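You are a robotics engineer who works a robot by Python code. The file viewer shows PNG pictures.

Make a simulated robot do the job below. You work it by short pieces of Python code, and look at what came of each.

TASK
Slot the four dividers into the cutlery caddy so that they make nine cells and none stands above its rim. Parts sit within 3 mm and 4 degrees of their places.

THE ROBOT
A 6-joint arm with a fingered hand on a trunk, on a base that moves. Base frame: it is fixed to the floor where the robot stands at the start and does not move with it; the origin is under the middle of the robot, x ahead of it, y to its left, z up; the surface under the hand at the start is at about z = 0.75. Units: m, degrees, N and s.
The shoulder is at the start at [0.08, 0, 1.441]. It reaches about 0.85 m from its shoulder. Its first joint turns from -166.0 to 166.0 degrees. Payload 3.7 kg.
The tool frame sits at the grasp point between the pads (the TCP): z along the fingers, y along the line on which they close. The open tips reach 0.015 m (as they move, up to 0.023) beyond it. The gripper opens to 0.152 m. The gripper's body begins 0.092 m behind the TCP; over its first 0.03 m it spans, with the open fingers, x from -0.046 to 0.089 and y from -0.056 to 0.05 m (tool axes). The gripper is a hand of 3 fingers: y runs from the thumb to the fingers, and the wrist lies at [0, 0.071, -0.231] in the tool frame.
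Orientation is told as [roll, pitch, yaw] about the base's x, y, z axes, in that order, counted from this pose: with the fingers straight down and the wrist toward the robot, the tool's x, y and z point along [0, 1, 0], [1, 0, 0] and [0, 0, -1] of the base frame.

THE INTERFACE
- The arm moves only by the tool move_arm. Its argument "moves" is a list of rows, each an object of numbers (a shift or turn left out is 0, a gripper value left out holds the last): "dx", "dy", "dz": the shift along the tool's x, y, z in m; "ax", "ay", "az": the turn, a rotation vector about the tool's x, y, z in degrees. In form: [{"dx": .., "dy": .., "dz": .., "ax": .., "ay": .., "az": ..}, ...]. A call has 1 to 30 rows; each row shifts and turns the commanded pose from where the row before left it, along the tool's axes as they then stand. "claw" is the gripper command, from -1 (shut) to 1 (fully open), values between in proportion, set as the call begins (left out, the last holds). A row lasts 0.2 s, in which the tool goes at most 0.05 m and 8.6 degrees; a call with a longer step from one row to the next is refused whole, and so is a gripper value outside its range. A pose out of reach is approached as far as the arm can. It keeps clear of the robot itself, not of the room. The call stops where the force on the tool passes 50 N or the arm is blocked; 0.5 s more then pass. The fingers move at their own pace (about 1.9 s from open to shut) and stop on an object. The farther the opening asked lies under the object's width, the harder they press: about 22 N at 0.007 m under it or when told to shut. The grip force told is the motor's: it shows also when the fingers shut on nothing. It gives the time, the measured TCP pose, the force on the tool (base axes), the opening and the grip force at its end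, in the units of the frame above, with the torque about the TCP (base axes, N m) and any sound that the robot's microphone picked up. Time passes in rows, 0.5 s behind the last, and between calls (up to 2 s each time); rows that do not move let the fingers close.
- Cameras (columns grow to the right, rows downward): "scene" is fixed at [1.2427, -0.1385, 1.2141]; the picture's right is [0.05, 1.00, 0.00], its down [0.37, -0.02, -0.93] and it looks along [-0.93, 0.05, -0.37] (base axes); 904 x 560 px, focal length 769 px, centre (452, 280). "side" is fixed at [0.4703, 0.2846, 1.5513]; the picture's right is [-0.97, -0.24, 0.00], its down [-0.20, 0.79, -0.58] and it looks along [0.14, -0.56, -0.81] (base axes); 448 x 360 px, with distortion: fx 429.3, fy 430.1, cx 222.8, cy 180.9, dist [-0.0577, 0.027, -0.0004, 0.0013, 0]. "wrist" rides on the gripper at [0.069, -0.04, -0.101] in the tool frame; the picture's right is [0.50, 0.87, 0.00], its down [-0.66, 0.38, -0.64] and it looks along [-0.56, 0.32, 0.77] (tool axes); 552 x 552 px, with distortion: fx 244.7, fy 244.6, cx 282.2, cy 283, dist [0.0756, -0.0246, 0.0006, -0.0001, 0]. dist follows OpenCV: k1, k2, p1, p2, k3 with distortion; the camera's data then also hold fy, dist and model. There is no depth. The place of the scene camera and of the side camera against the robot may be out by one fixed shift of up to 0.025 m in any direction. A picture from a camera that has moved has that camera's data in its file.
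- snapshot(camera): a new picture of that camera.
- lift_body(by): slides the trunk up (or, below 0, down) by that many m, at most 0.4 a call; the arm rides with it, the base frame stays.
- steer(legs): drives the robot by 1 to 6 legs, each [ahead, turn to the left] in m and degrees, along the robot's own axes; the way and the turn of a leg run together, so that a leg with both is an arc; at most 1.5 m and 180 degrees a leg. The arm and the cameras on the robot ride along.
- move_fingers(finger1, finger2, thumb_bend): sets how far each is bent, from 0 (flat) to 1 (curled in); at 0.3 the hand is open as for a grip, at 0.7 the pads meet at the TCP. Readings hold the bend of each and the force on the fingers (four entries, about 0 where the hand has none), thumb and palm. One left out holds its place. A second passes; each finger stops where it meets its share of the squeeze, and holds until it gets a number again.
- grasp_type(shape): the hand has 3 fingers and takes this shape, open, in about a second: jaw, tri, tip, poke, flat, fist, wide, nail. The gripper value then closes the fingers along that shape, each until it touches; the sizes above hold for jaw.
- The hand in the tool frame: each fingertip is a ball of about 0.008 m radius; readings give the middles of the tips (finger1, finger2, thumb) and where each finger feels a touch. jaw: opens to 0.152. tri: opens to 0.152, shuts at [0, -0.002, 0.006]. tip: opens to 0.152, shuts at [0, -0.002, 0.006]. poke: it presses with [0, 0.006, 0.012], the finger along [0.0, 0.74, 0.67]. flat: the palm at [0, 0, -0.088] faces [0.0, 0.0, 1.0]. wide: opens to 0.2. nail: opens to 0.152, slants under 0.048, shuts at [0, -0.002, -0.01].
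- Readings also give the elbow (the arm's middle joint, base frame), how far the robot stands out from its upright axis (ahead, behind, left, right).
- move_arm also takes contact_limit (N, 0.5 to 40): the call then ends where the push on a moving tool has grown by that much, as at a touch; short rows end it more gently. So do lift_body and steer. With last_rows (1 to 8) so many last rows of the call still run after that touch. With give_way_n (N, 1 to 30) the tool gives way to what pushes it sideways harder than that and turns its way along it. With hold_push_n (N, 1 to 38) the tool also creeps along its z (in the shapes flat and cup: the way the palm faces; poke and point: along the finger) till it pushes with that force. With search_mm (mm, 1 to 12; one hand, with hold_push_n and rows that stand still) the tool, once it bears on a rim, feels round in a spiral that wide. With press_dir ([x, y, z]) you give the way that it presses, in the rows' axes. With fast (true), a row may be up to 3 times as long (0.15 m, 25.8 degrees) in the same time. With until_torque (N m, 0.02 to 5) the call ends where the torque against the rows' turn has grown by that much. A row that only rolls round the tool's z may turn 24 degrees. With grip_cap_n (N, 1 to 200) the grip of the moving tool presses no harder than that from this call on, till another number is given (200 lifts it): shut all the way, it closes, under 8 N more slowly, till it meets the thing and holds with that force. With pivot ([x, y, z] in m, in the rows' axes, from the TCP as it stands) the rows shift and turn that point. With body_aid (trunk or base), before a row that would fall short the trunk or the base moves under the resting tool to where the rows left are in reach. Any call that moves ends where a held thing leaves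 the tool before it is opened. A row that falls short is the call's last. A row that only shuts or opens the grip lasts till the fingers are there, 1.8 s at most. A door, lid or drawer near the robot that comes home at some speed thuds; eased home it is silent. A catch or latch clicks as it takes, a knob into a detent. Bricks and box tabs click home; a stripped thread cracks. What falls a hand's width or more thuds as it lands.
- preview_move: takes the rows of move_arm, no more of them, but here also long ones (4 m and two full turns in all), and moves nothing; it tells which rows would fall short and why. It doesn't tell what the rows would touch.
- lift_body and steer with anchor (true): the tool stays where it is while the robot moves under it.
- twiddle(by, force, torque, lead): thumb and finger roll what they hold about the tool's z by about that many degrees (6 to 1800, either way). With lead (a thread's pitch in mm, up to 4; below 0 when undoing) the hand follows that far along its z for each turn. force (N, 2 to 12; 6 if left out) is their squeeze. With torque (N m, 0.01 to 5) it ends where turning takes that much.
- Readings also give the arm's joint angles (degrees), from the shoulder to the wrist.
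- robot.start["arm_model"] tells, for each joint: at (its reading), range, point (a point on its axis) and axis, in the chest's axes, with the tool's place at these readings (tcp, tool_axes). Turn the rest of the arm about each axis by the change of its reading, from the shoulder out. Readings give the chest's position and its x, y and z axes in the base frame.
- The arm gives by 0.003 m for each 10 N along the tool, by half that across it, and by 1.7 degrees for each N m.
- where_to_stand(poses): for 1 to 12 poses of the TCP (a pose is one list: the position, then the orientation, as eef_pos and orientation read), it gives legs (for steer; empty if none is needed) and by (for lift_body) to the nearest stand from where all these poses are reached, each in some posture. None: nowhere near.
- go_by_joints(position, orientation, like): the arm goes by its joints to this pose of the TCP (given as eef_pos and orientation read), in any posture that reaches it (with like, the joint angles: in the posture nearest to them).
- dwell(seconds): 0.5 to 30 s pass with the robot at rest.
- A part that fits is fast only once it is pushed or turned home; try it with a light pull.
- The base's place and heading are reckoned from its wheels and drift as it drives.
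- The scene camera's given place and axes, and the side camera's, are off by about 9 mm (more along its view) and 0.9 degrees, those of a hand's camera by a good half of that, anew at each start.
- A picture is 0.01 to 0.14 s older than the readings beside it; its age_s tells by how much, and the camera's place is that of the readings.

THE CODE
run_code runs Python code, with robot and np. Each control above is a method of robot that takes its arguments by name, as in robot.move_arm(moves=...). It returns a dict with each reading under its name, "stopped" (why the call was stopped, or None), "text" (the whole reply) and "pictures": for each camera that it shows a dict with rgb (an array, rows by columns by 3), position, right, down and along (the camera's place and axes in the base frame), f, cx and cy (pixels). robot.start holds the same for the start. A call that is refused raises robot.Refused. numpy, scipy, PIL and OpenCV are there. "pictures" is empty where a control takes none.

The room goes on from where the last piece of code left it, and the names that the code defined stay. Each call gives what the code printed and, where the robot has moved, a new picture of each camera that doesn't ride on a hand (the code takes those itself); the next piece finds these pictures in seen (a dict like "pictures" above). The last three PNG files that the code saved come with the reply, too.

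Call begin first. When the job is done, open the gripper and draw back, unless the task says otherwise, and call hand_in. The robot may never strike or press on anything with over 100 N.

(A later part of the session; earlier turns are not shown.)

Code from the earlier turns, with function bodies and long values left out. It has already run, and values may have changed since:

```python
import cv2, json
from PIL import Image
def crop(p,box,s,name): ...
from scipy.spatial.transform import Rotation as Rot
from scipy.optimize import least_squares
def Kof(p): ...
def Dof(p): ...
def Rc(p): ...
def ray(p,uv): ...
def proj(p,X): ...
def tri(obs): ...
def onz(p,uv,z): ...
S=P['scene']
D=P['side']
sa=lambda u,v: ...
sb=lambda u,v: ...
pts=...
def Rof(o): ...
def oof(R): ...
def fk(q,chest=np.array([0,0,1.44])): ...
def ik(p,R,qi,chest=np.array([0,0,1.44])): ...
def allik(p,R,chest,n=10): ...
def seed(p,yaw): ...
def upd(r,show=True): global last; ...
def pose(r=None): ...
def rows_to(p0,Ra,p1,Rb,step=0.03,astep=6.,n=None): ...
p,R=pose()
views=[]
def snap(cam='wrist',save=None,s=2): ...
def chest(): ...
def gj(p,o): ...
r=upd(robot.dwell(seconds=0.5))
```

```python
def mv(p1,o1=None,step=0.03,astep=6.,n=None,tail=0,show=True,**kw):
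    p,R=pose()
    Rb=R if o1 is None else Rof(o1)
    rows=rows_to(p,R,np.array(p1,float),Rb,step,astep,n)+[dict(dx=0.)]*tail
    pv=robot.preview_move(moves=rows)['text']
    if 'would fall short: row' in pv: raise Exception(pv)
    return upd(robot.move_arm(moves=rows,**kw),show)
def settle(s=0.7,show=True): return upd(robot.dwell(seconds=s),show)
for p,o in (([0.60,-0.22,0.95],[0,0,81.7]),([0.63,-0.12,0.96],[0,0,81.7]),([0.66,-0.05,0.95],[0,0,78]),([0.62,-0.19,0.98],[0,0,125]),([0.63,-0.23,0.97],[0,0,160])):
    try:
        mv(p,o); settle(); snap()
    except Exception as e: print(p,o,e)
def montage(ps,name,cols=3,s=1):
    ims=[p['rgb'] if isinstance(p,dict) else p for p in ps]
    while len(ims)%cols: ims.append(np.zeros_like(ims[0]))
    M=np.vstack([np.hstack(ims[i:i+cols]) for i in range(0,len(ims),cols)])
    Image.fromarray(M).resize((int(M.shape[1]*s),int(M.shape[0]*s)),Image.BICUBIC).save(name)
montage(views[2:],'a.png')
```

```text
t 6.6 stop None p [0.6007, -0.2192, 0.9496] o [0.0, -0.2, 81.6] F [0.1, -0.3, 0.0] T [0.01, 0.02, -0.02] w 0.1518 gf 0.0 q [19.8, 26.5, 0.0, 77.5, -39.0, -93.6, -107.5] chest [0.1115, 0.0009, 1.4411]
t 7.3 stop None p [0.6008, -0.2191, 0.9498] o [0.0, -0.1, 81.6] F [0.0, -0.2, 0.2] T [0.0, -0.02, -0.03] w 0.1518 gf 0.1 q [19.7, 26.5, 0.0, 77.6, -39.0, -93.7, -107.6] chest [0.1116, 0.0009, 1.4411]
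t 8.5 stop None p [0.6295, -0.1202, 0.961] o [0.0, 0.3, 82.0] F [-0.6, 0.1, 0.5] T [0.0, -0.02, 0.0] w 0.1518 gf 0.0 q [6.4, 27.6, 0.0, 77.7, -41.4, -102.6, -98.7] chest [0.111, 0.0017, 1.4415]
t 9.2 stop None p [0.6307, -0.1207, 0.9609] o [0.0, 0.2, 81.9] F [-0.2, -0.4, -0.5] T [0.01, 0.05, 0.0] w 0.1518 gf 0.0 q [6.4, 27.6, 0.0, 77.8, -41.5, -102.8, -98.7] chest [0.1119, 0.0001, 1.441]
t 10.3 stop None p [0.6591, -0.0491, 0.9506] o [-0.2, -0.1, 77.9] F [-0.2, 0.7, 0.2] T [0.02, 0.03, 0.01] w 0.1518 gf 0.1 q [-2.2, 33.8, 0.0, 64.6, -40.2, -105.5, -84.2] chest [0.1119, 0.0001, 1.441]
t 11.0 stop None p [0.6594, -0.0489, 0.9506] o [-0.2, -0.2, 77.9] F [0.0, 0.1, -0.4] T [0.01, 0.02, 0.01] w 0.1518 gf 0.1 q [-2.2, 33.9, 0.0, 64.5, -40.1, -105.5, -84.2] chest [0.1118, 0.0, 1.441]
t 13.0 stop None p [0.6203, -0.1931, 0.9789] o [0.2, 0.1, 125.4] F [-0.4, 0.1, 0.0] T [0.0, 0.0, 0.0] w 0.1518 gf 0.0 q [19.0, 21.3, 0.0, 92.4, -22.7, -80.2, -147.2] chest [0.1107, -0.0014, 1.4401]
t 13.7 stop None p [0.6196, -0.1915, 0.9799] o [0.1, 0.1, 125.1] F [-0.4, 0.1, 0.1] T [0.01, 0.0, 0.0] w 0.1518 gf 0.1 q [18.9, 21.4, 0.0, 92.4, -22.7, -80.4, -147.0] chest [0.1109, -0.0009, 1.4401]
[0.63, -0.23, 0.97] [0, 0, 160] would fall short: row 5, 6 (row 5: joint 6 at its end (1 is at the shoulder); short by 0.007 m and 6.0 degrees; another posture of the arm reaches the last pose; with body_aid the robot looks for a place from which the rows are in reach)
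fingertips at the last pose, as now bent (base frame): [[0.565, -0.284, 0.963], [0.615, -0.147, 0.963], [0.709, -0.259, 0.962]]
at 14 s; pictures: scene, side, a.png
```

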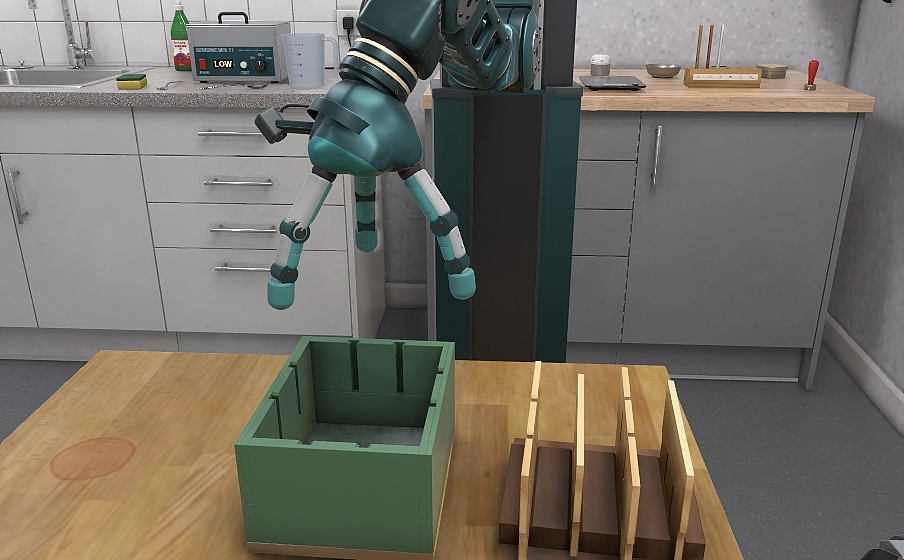

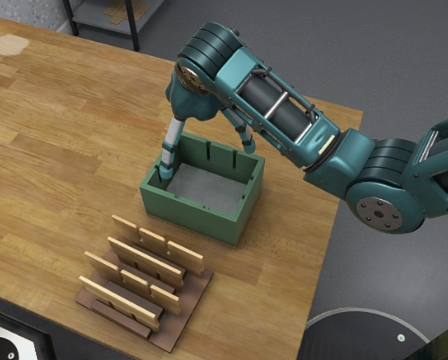

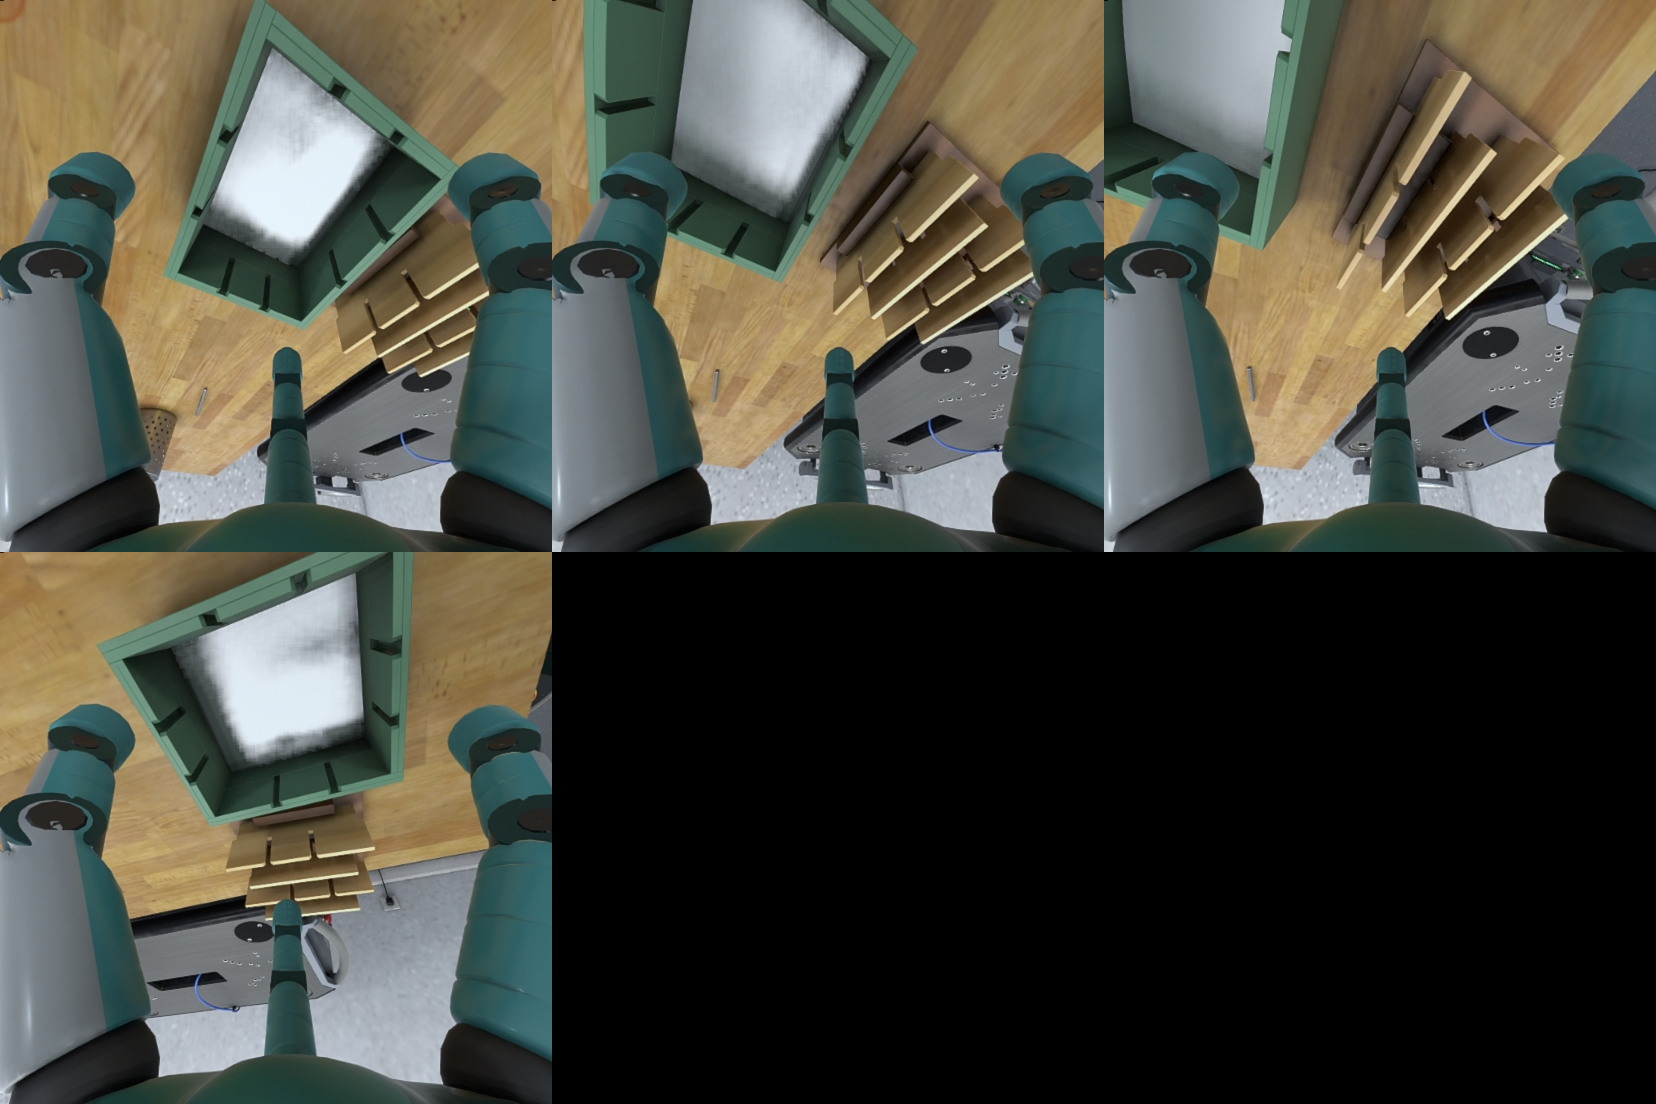

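```python
mv([0.60,-0.2,1.06],[0,0,125])
gj([0.60,-0.22,1.05],[0,0,171.7]); settle(); snap()
for p,o in (([0.62,-0.23,0.96],[0,0,171.7]),([0.58,-0.2,0.95],[0,0,171.7]),([0.62,-0.15,0.97],[0,0,-150]),([0.62,-0.08,0.98],[0,0,-110]),([0.68,0.02,0.97],[0,0,-102]),([0.67,0.07,0.95],[0,0,-102])):
    try:
        mv(p,o); settle(); snap()
    except Exception as e: print(p,o,e)
montage(views[6:],'a.png',4)
```

```text
t 14.7 stop None p [0.6003, -0.2, 1.0599] o [0.0, 0.2, 125.1] F [-0.7, 0.0, -0.2] T [0.04, 0.0, 0.0] w 0.1518 gf 0.1 q [21.0, 24.7, 0.0, 106.1, -21.3, -95.4, -155.0] chest [0.1108, -0.0009, 1.4401]
ik [ 32.  24.   0. 104.  15. -91. 162.] 0.0
t 21.3 stop None p [0.5993, -0.2192, 1.0497] o [0.1, 0.0, 171.5] F [0.3, -0.1, -0.6] T [0.02, 0.0, -0.03] w 0.1518 gf 0.0 q [31.7, 24.4, 0.0, 104.3, 14.5, -91.0, 162.1] chest [0.1109, -0.001, 1.4401]
t 22.0 stop None p [0.5991, -0.2192, 1.0497] o [0.1, 0.0, 171.6] F [-1.1, -0.1, 0.0] T [0.0, -0.02, 0.05] w 0.1518 gf 0.0 q [31.7, 24.4, 0.0, 104.3, 14.6, -91.1, 162.0] chest [0.1108, -0.0009, 1.4401]
t 23.2 stop None p [0.6222, -0.2296, 0.9599] o [0.0, -0.1, 171.6] F [0.0, -0.1, -0.3] T [0.05, -0.01, -0.02] w 0.1518 gf 0.0 q [31.3, 22.6, 0.0, 86.3, 15.1, -72.0, 157.3] chest [0.1111, -0.001, 1.4401]
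t 23.9 stop None p [0.6219, -0.2295, 0.9599] o [0.1, 0.0, 171.6] F [-0.2, 0.0, 0.2] T [0.03, 0.02, 0.02] w 0.1518 gf 0.0 q [31.3, 22.5, 0.0, 86.4, 15.1, -71.9, 157.3] chest [0.1108, -0.0009, 1.4401]
t 24.7 stop None p [0.5785, -0.2005, 0.95] o [0.0, 0.1, 172.0] F [-0.5, 0.0, 0.9] T [0.01, 0.01, -0.02] w 0.1518 gf 0.0 q [31.1, 13.5, 0.0, 97.9, 15.3, -74.1, 157.8] chest [0.1101, -0.0001, 1.44]
t 25.4 stop None p [0.5787, -0.2, 0.9496] o [0.0, 0.0, 171.9] F [-0.1, -0.1, -1.0] T [-0.02, 0.03, -0.01] w 0.1518 gf 0.1 q [31.1, 13.6, 0.0, 97.7, 15.2, -74.1, 157.9] chest [0.1099, -0.001, 1.4409]
t 27.2 stop None p [0.6208, -0.1507, 0.9714] o [-0.1, 0.2, -150.0] F [-0.2, 0.5, -0.4] T [0.02, 0.0, 0.0] w 0.1518 gf 0.2 q [27.1, 21.5, 0.0, 90.3, 33.0, -87.7, 128.9] chest [0.1101, -0.0008, 1.4409]
t 27.9 stop None p [0.62, -0.1511, 0.9704] o [0.0, 0.1, -150.1] F [0.2, 0.9, 0.3] T [-0.03, -0.01, -0.02] w 0.1518 gf 0.0 q [27.0, 21.3, 0.0, 90.6, 32.7, -87.7, 129.1] chest [0.1098, -0.0009, 1.4409]
t 29.6 stop None p [0.6209, -0.0793, 0.9823] o [0.0, 0.0, -109.9] F [1.1, -0.1, 0.0] T [-0.02, -0.02, 0.03] w 0.1518 gf 0.1 q [19.9, 24.9, 0.0, 87.1, 42.2, -106.7, 104.6] chest [0.1101, -0.0005, 1.4409]
t 30.3 stop None p [0.6207, -0.0797, 0.9823] o [-0.1, 0.1, -110.2] F [0.6, 0.4, 0.0] T [-0.01, -0.03, 0.01] w 0.1518 gf 0.0 q [20.0, 24.9, 0.0, 87.1, 42.2, -106.6, 104.7] chest [0.1098, -0.0007, 1.4409]
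t 31.7 stop None p [0.6795, 0.0195, 0.9702] o [-0.2, -0.2, -101.8] F [-0.4, 0.0, -0.5] T [0.03, -0.01, -0.02] w 0.1518 gf 0.1 q [5.9, 32.8, 0.0, 70.6, 39.8, -96.6, 103.3] chest [0.1095, -0.001, 1.4409]
t 32.4 stop None p [0.6793, 0.0192, 0.9702] o [-0.1, -0.2, -101.8] F [0.0, -0.2, -0.6] T [0.05, -0.01, 0.01] w 0.1518 gf 0.0 q [6.0, 32.8, 0.0, 70.6, 39.9, -96.6, 103.3] chest [0.1095, -0.001, 1.4409]
t 33.4 stop None p [0.6706, 0.0696, 0.9487] o [0.1, 0.5, -101.8] F [-0.2, -0.4, 0.1] T [0.01, 0.0, -0.02] w 0.1518 gf 0.0 q [0.1, 29.8, 0.0, 71.6, 39.3, -91.0, 106.3] chest [0.1098, -0.0015, 1.4409]
t 34.1 stop None p [0.6705, 0.0696, 0.9487] o [0.1, 0.5, -101.8] F [0.1, 0.7, -0.1] T [-0.01, 0.0, 0.06] w 0.1518 gf 0.1 q [0.1, 29.8, 0.0, 71.6, 39.3, -91.0, 106.2] chest [0.1098, -0.001, 1.4409]
at 34 s; pictures: scene, side
```

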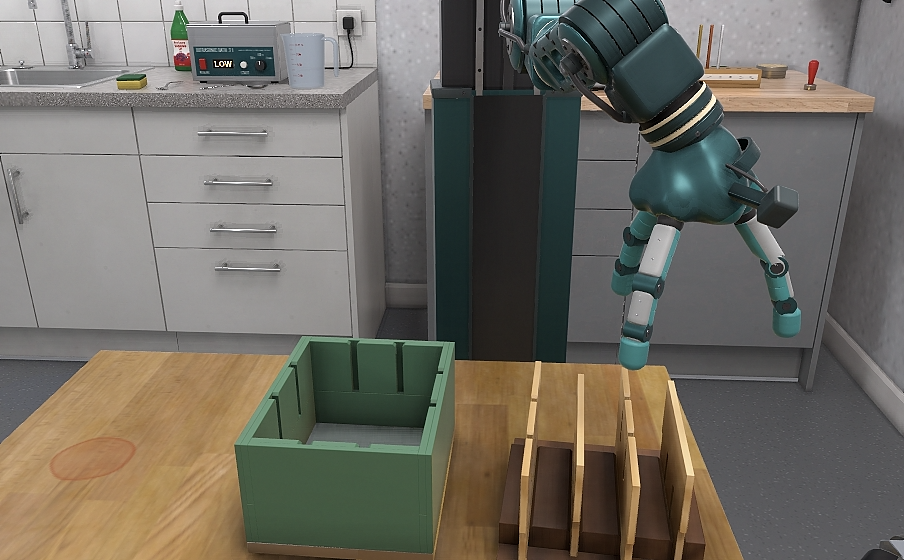

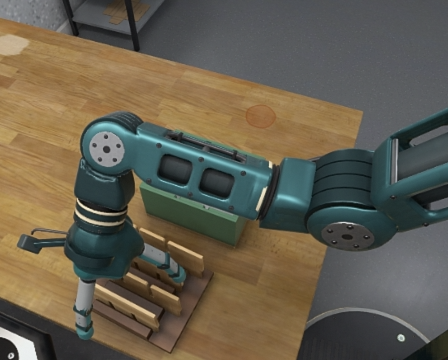

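```python
print(len(views))
montage(views[6:],'m1.png',3)
for i,v in enumerate(views):
    Rt=Rof(v['ori']); print(i,v['eef'],v['ori'],Rt.T@(v['position']-v['eef']),Rt.T@v['along'],v['age_s'])
```

```text
13
0 [ 0.6154 -0.3267  1.0901] [0.  0.1 0.2] [ 0.0689 -0.0403 -0.1007] [-0.5579  0.3205  0.7654] 0.037
1 [ 0.6293 -0.2202  1.02  ] [ 0.  -0.1 81.6] [ 0.0679 -0.0396 -0.0999] [-0.5578  0.3222  0.7649] 0.026
2 [ 0.6008 -0.2191  0.9498] [ 0.  -0.1 81.6] [ 0.0683 -0.0398 -0.0996] [-0.5574  0.3233  0.7648] 0.046
3 [ 0.6307 -0.1207  0.9609] [ 0.   0.2 81.9] [ 0.0701 -0.0388 -0.1003] [-0.5589  0.321   0.7646] 0.046
4 [ 0.6594 -0.0489  0.9506] [-0.2 -0.2 77.9] [ 0.0688 -0.04   -0.0998] [-0.5568  0.3226  0.7654] 0.045
5 [ 0.6196 -0.1915  0.9799] [  0.1   0.1 125.1] [ 0.0685 -0.0392 -0.1003] [-0.5551  0.3225  0.7667] 0.045
6 [ 0.5991 -0.2192  1.0497] [  0.1   0.  171.6] [ 0.069  -0.0429 -0.1001] [-0.5579  0.3239  0.7642] 0.019
7 [ 0.6219 -0.2295  0.9599] [  0.1   0.  171.6] [ 0.069  -0.0403 -0.0998] [-0.5589  0.3219  0.7641] 0.042
8 [ 0.5787 -0.2     0.9496] [  0.    0.  171.9] [ 0.0697 -0.0408 -0.1008] [-0.5583  0.3225  0.7644] 0.042
9 [ 0.62   -0.1511  0.9704] [   0.     0.1 -150.1] [ 0.0696 -0.0398 -0.1001] [-0.5591  0.3218  0.764 ] 0.041
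10 [ 0.6207 -0.0797  0.9823] [  -0.1    0.1 -110.2] [ 0.0691 -0.0391 -0.0989] [-0.5564  0.3234  0.7653] 0.024
11 [0.6793 0.0192 0.9702] [  -0.1   -0.2 -101.8] [ 0.0698 -0.0397 -0.1002] [-0.558   0.3195  0.7659] 0.024
12 [0.6705 0.0696 0.9487] [   0.1    0.5 -101.8] [ 0.0688 -0.0411 -0.1   ] [-0.5551  0.3232  0.7664] 0.023
at 34 s; pictures: m1.png
```

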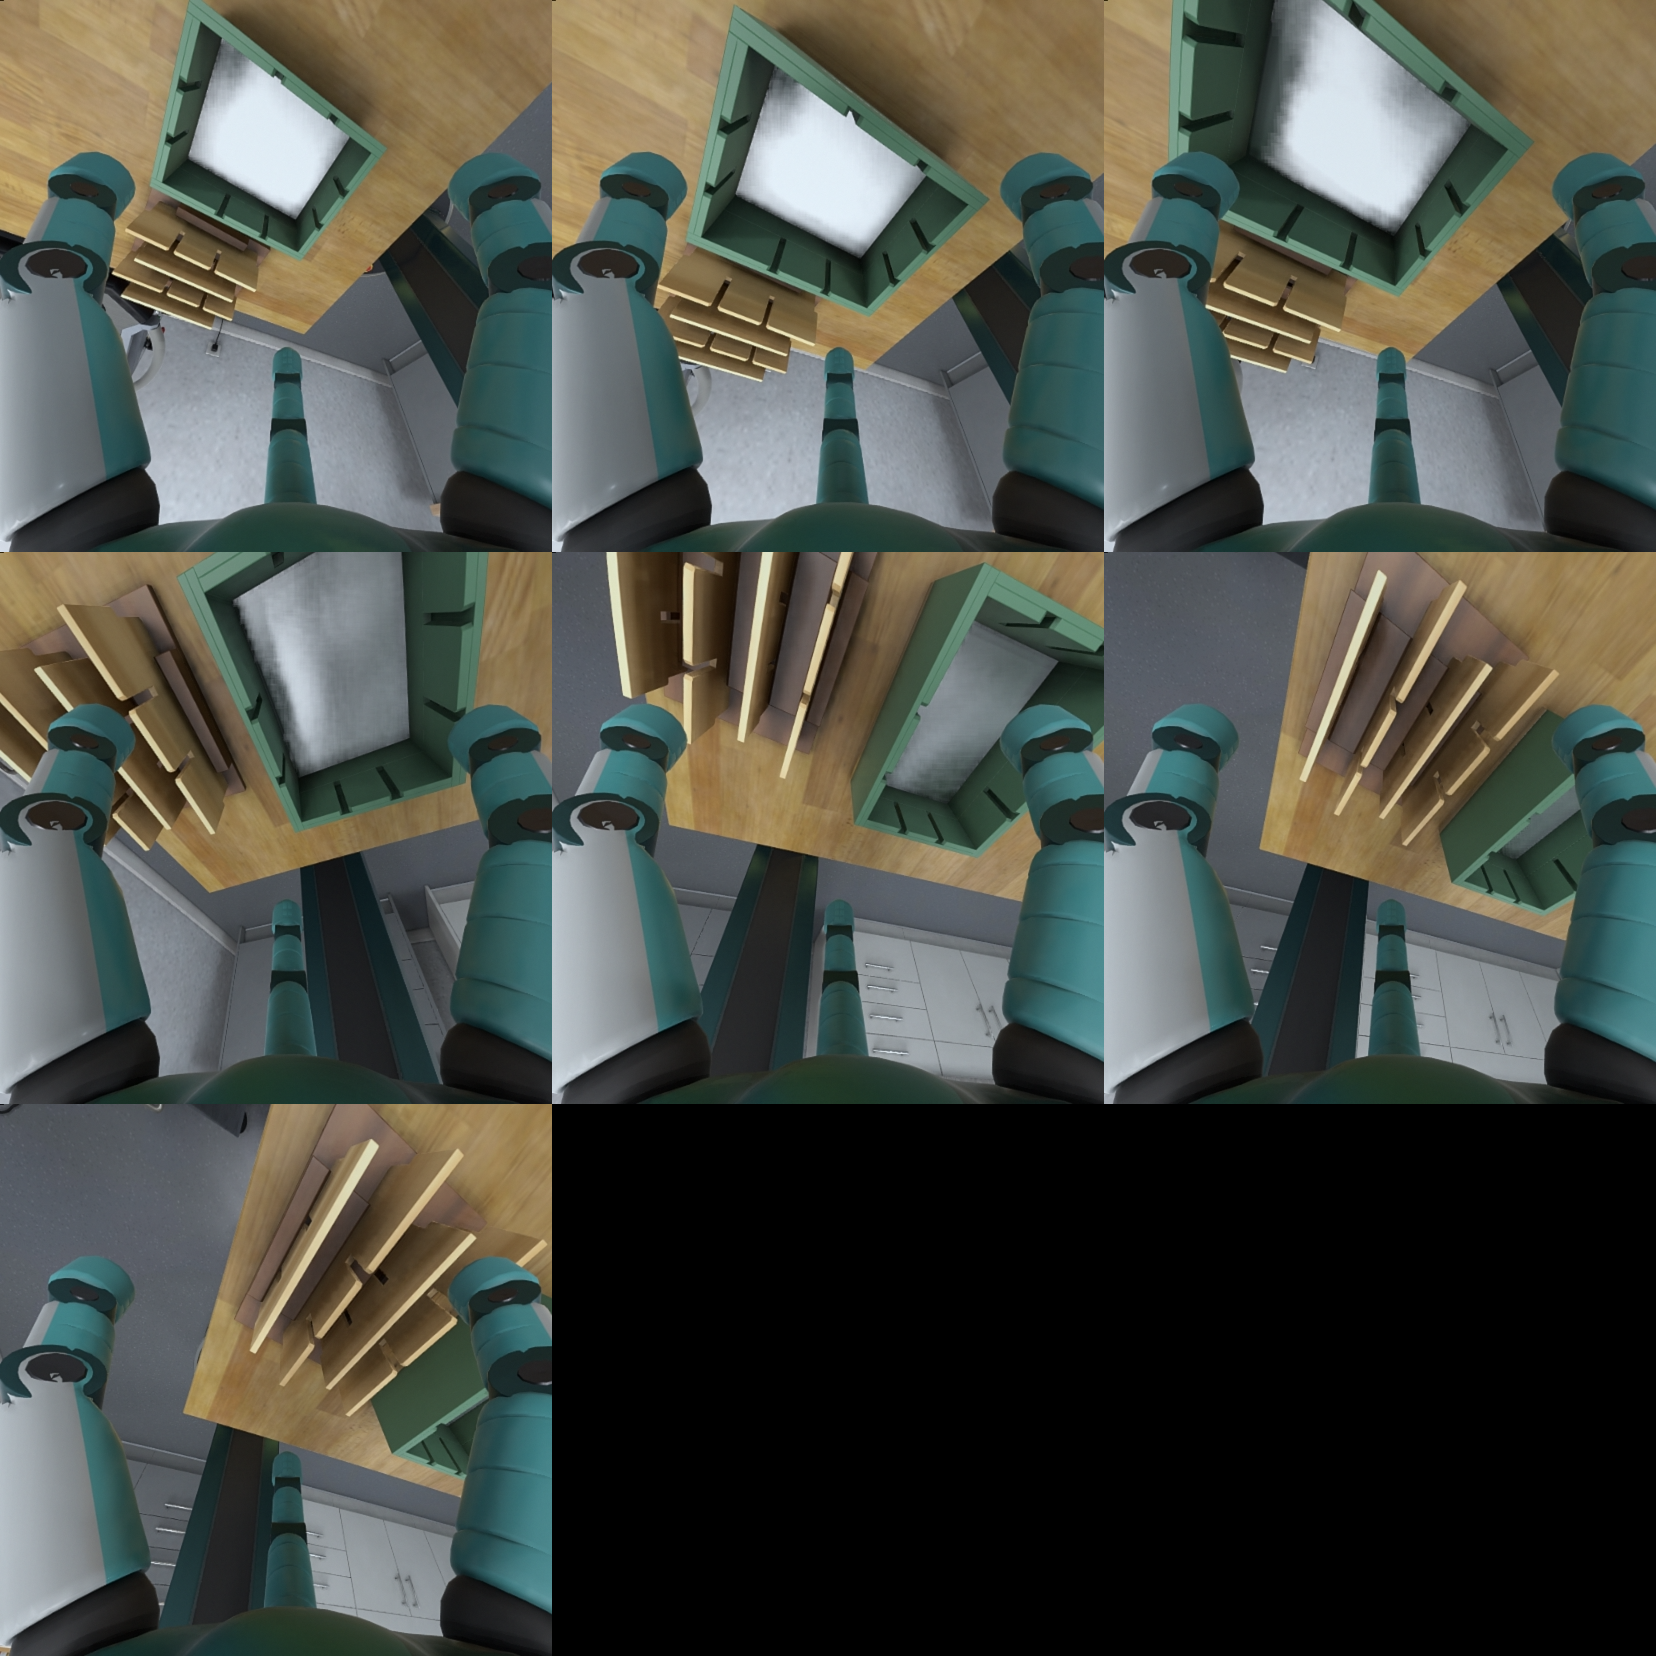

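```python
obs=[]
def add(v,off,sc,**k):
    for n,(u,w) in k.items(): obs.append((v,n,((u-off[0])/sc-.5,(w-off[1])/sc-.5)))
add(0,(0,0),2,A=(440,68),B=(725,358),C=(1009,66))
add(1,(0,0),2,B=(380,433),C=(621,548),D=(899,221))
add(2,(0,0),1,B=(164,275),C=(304,329))
add(3,(552,0),1,C=(779,282),D=(917,48))
add(4,(1104,0),1,C=(1263,250),m1=(1464,75),p1=(1341,287),m2=(1492,151),p2=(1384,287),m3=(1560,157),p3=(1408,314),p4=(1448,318))
add(5,(0,552),1,B=(98,646),C=(215,826),D=(402,781))
add(6,(0,0),1,C=(150,186),D=(301,259),A=(385,149))
add(7,(552,0),1,B=(734,5),C=(686,241),D=(868,315),A=(989,199))
add(8,(1104,0),1,D=(1398,296),A=(1533,142))
add(9,(0,552),1,C=(177,577),D=(298,832))
add(10,(552,552),1,C=(985,563),D=(852,824),A=(978,857),m1=(783,777),m2=(741,741),m4=(627,696))
add(11,(1104,552),1,D=(1451,882),A=(1545,915),p4=(1382,573),m4=(1303,780),p3=(1461,584),m3=(1337,814),p2=(1488,665),m2=(1382,817),p1=(1555,672),m1=(1405,844))
add(12,(0,1104),1,p4=(374,1142),m4=(254,1352),p3=(459,1152),m3=(282,1384),p2=(472,1237),m2=(329,1388),p1=(544,1243),m1=(348,1414))
nm={'c--':'A','c+-':'B','c++':'C','c-+':'D'}
for k,(a,b) in pts.items():
    n=nm.get(k) or (None if k=='cb++' else ('m' if k[2]=='-' else 'p')+k[1])
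    if n: obs.append(('S',n,sa(*a)));obs.append(('D',n,sb(*b)))
def corr(p,c):
    q=dict(p);R=Rc(p);q['position']=np.array(p['position'])+R@c[:3];R2=R@Rot.from_rotvec(c[3:6]).as_matrix()
    q['right'],q['down'],q['along']=R2.T;return q
def rz(a): return Rot.from_euler('z',a,degrees=True).as_matrix()
def mpts(x):
    cx,cy,z,yaw,L,W=x[18:24];o={}
    for n,(a,b) in dict(A=(-1,-1),B=(1,-1),C=(1,1),D=(-1,1)).items(): o[n]=np.array([cx,cy,z])+rz(yaw)@[a*L/2,b*W/2,0]
    for i in range(4):
        cx,cy,z,yaw,L=x[24+5*i:29+5*i]
        o['m%d'%(i+1)]=np.array([cx,cy,z])-rz(yaw)@[L/2,0,0];o['p%d'%(i+1)]=np.array([cx,cy,z])+rz(yaw)@[L/2,0,0]
    return o
x0=np.r_[np.zeros(18),.63,-.195,.87,-8.3,.2,.159,.677,-.042,.867,-12,.187,.686,-.001,.867,-12,.147,.695,.039,.867,-12,.187,.704,.079,.867,-12,.147]
def camof(v,x): return corr(S,x[6:12]) if v=='S' else corr(D,x[12:18]) if v=='D' else corr(views[v],x[:6])
def res(x):
    m=mpts(x);cams={v:camof(v,x) for v in set(o[0] for o in obs)}
    r=[proj(cams[v],m[n])[0]-uv for v,n,uv in obs]
    return np.r_[np.concatenate(r),x[:3]/.005,x[3:6]/.01,x[6:9]/.02,x[9:12]/.02,x[12:15]/.02,x[15:18]/.02]
s=least_squares(res,x0,x_scale='jac');X=s.x
print(X[:6],X[6:12],X[12:18],X[18:24],X[24:].reshape(4,5),sep='\n');r=res(X)[:-18].reshape(-1,2);print(r.std())
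for v in list(range(13))+['S','D']: print(v,np.round([r[i] for i,o in enumerate(obs) if o[0]==v],1).tolist())
```

```text
[-0.0039  0.0007  0.0006 -0.0115 -0.0009 -0.0032]
[-0.011  -0.0052 -0.0128 -0.0045 -0.0029  0.009 ]
[ 0.0089 -0.0029  0.0061 -0.0009  0.0007 -0.0038]
[ 0.6231 -0.2079  0.8653 -8.4618  0.201   0.1609]
[[  0.6693  -0.0522   0.861  -11.8727   0.1888]
 [  0.6779  -0.0109   0.8603 -12.0458   0.1491]
 [  0.6873   0.0309   0.8606 -12.1407   0.189 ]
 [  0.6961   0.0718   0.8608 -11.8886   0.1498]]
0.877971257986211
0 [[0.4, 0.4], [-0.6, 0.5], [0.5, -0.5]]
1 [[0.2, 0.4], [0.2, 0.6], [0.2, 0.3]]
2 [[-0.6, 1.1], [0.2, 0.3]]
3 [[2.3, 0.0], [-1.0, -0.1]]
4 [[0.1, -0.1], [1.1, 0.3], [-1.8, 0.2], [-0.0, -0.7], [0.0, 2.5], [-0.3, -0.6], [-0.6, 0.7], [-0.7, -0.6]]
5 [[-0.7, -0.2], [-4.5, -0.0], [-0.8, -1.1]]
6 [[1.0, 0.1], [0.3, 1.4], [2.8, -1.0]]
7 [[2.1, 1.4], [1.5, 0.0], [2.3, 1.3], [1.4, 0.3]]
8 [[0.5, -0.5], [-1.0, -0.4]]
9 [[-0.7, -0.8], [-2.5, -0.7]]
10 [[-1.1, -1.6], [2.5, -0.5], [-0.5, -0.5], [0.4, -0.6], [0.2, -1.3], [0.2, -0.5]]
11 [[0.7, 0.0], [-2.3, -0.6], [-0.9, 0.1], [0.2, -0.1], [-0.4, -0.3], [-0.4, -1.1], [-0.8, 1.1], [-0.4, -0.4], [-1.3, -0.6], [0.1, -0.4]]
12 [[1.1, 0.5], [-0.5, 0.3], [0.5, 0.7], [0.3, 0.8], [0.3, -0.2], [-0.4, 0.5], [-0.2, -0.1], [0.9, 1.4]]
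S [[0.6, 0.3], [-0.7, -0.5], [0.6, 0.1], [-0.6, -0.9], [-0.5, -0.0], [-0.3, 0.1], [-0.4, 0.3], [-0.5, 0.5], [0.4, 0.2], [0.5, 0.1], [-0.3, -0.2], [1.0, 0.1]]
D [[-0.3, 0.1], [-0.2, -0.1], [0.2, 0.1], [0.1, -0.2], [0.0, -0.2], [0.0, -0.2], [0.3, 0.1], [0.0, -0.0], [-0.1, -0.0], [0.1, 0.2], [0.2, 0.2], [-0.3, -0.0]]
at 34 s; pictures: none, as the robot has not moved
```

```python
def rect(p,O,ex,ey,xr,yr,ppm):
    xs=np.arange(xr[0],xr[1],1/ppm);ys=np.arange(yr[1],yr[0],-1/ppm)
    gx,gy=np.meshgrid(xs,ys);Pw=np.array(O)+gx.reshape(-1,1)*np.array(ex)+gy.reshape(-1,1)*np.array(ey)
    uv=proj(p,Pw).astype(np.float32).reshape(len(ys),len(xs),2)
    return cv2.remap(p['rgb'],uv[...,0],uv[...,1],cv2.INTER_CUBIC)
def grid(im,xr,yr,ppm,step=0.01,lab=2):
    im=im.copy()
    for k in range(int(np.ceil(xr[0]/step)),int(xr[1]/step)+1):
        u=int(round((k*step-xr[0])*ppm));cv2.line(im,(u,0),(u,8),(255,0,0),1);cv2.line(im,(u,im.shape[0]-8),(u,im.shape[0]),(255,0,0),1)
        if k%lab==0: cv2.putText(im,str(int(round(k*step*1000))),(u-10,20),0,.35,(255,255,255),1)
    for k in range(int(np.ceil(yr[0]/step)),int(yr[1]/step)+1):
        v=int(round((yr[1]-k*step)*ppm));cv2.line(im,(0,v),(8,v),(255,0,0),1);cv2.line(im,(im.shape[1]-8,v),(im.shape[1],v),(255,0,0),1)
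        if k%lab==0: cv2.putText(im,str(int(round(k*step*1000))),(10,v+4),0,.35,(255,255,255),1)
    return im
Rk=rz(X[21]);O=X[18:21];xr=(-.11,.11);yr=(-.09,.09)
montage([grid(rect(camof(v,X),O,Rk[:,0],Rk[:,1],xr,yr,4000),xr,yr,4000) for v in (2,5,8,'S')],'m1.png',2)
```

```text
at 34 s; pictures: m1.png
```

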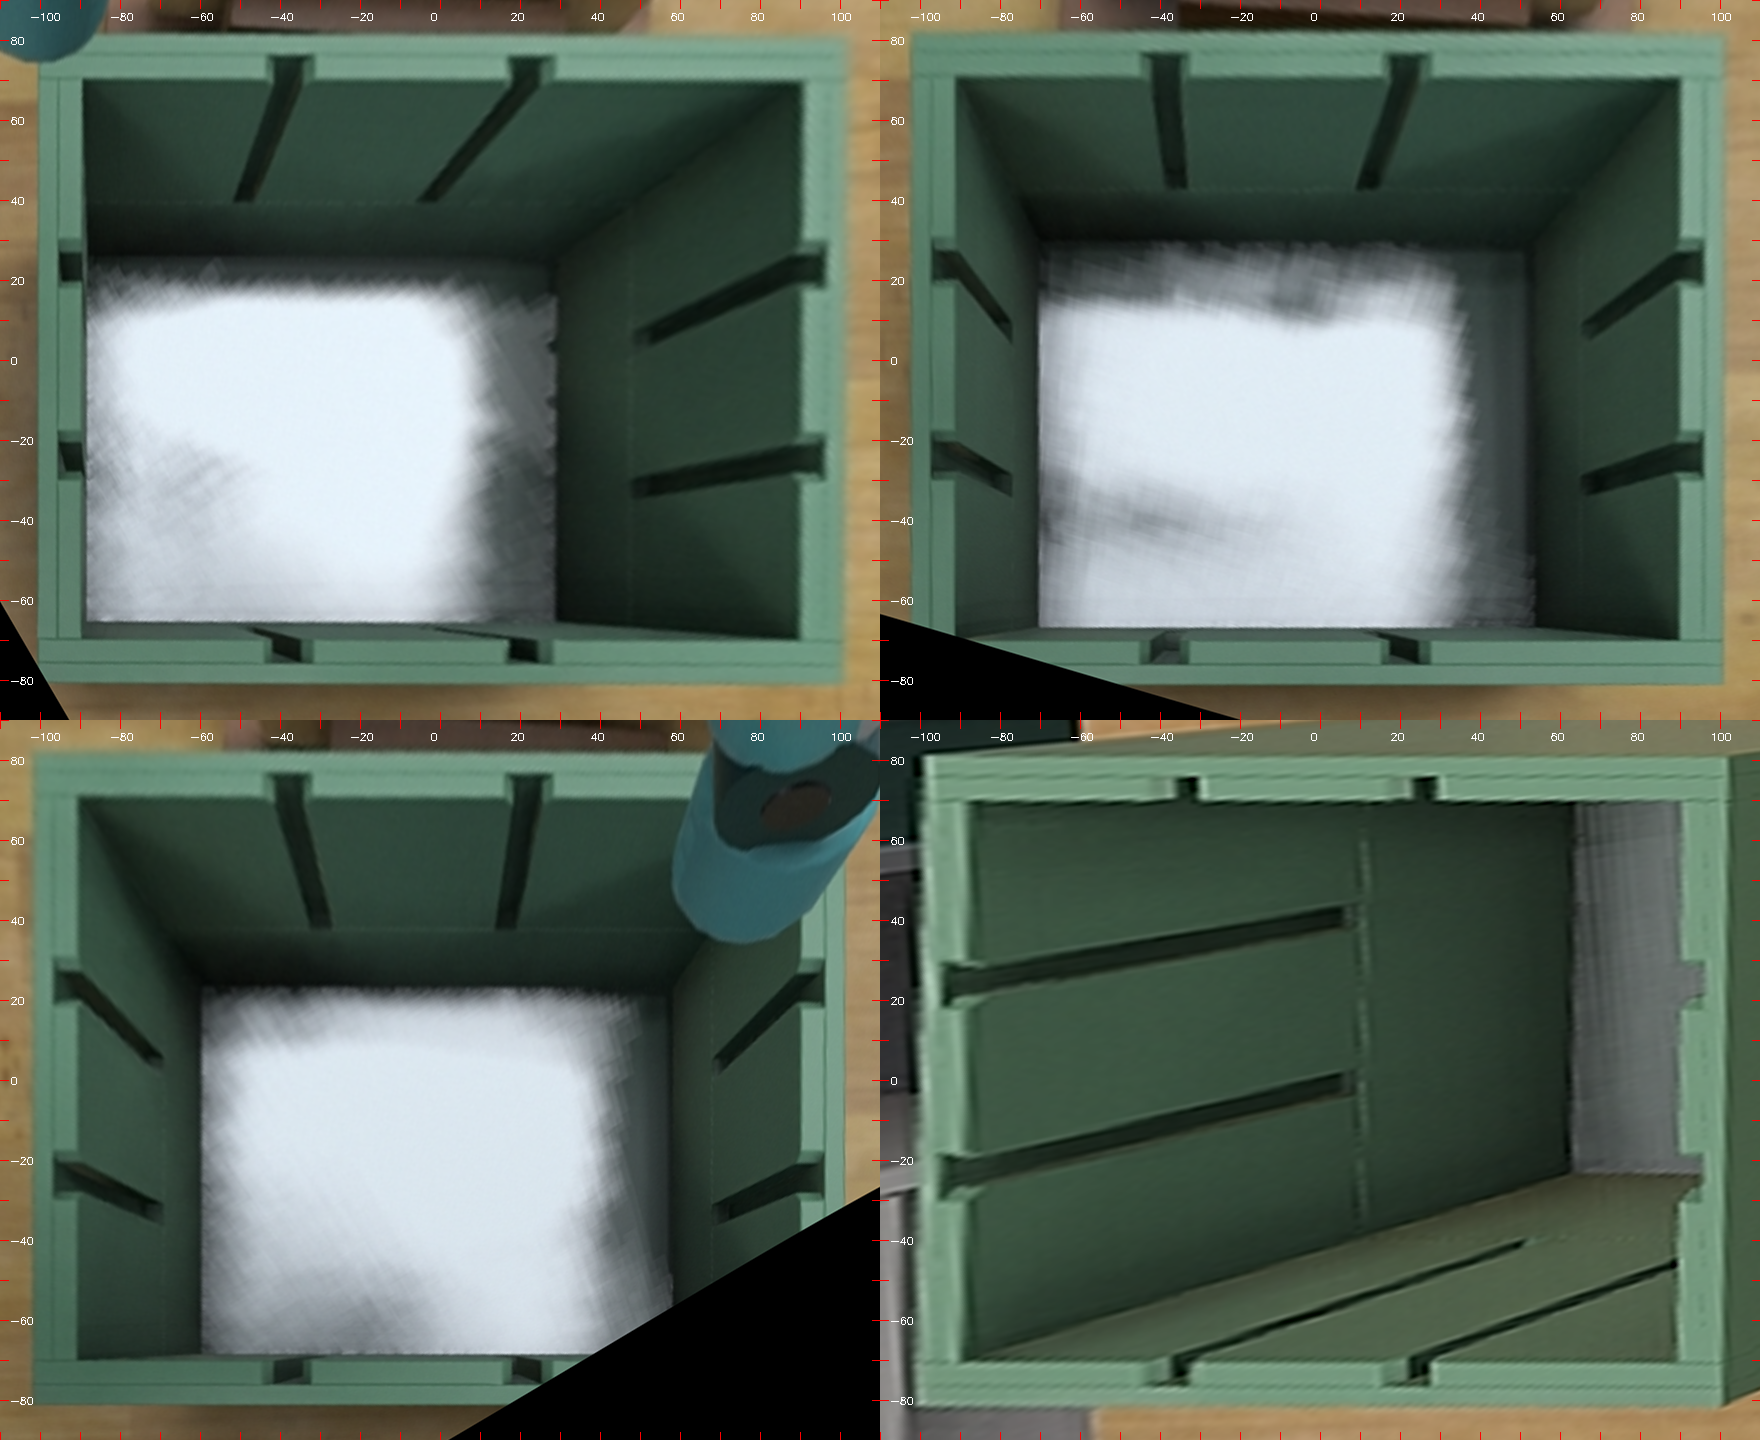

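```python
def dframe(i,x=None):
    x=X if x is None else x
    c=x[24+5*i:29+5*i];return c[:3].copy(),rz(c[3])
xr=(-.11,.11);yr=(-.11,.01);ims=[]
for i,v,side in ((0,5,-1),(0,7,-1),(0,'D',1),(1,'D',1),(2,'D',1),(3,'D',1)):
    O,Rk=dframe(i);ims.append(grid(rect(camof(v,X),O+side*.003*Rk[:,1],Rk[:,0],[0,0,1],xr,yr,4000),xr,yr,4000))
montage(ims,'m1.png',2)
O,Rk=dframe(1);xr=(-.11,.11);yr=(-.06,.11)
montage([grid(rect(camof(v,X),O,Rk[:,0],Rk[:,1],xr,yr,4000),xr,yr,4000) for v in (4,11,12,10)],'m2.png',2)
```

```text
at 34 s; pictures: m1.png, m2.png
```

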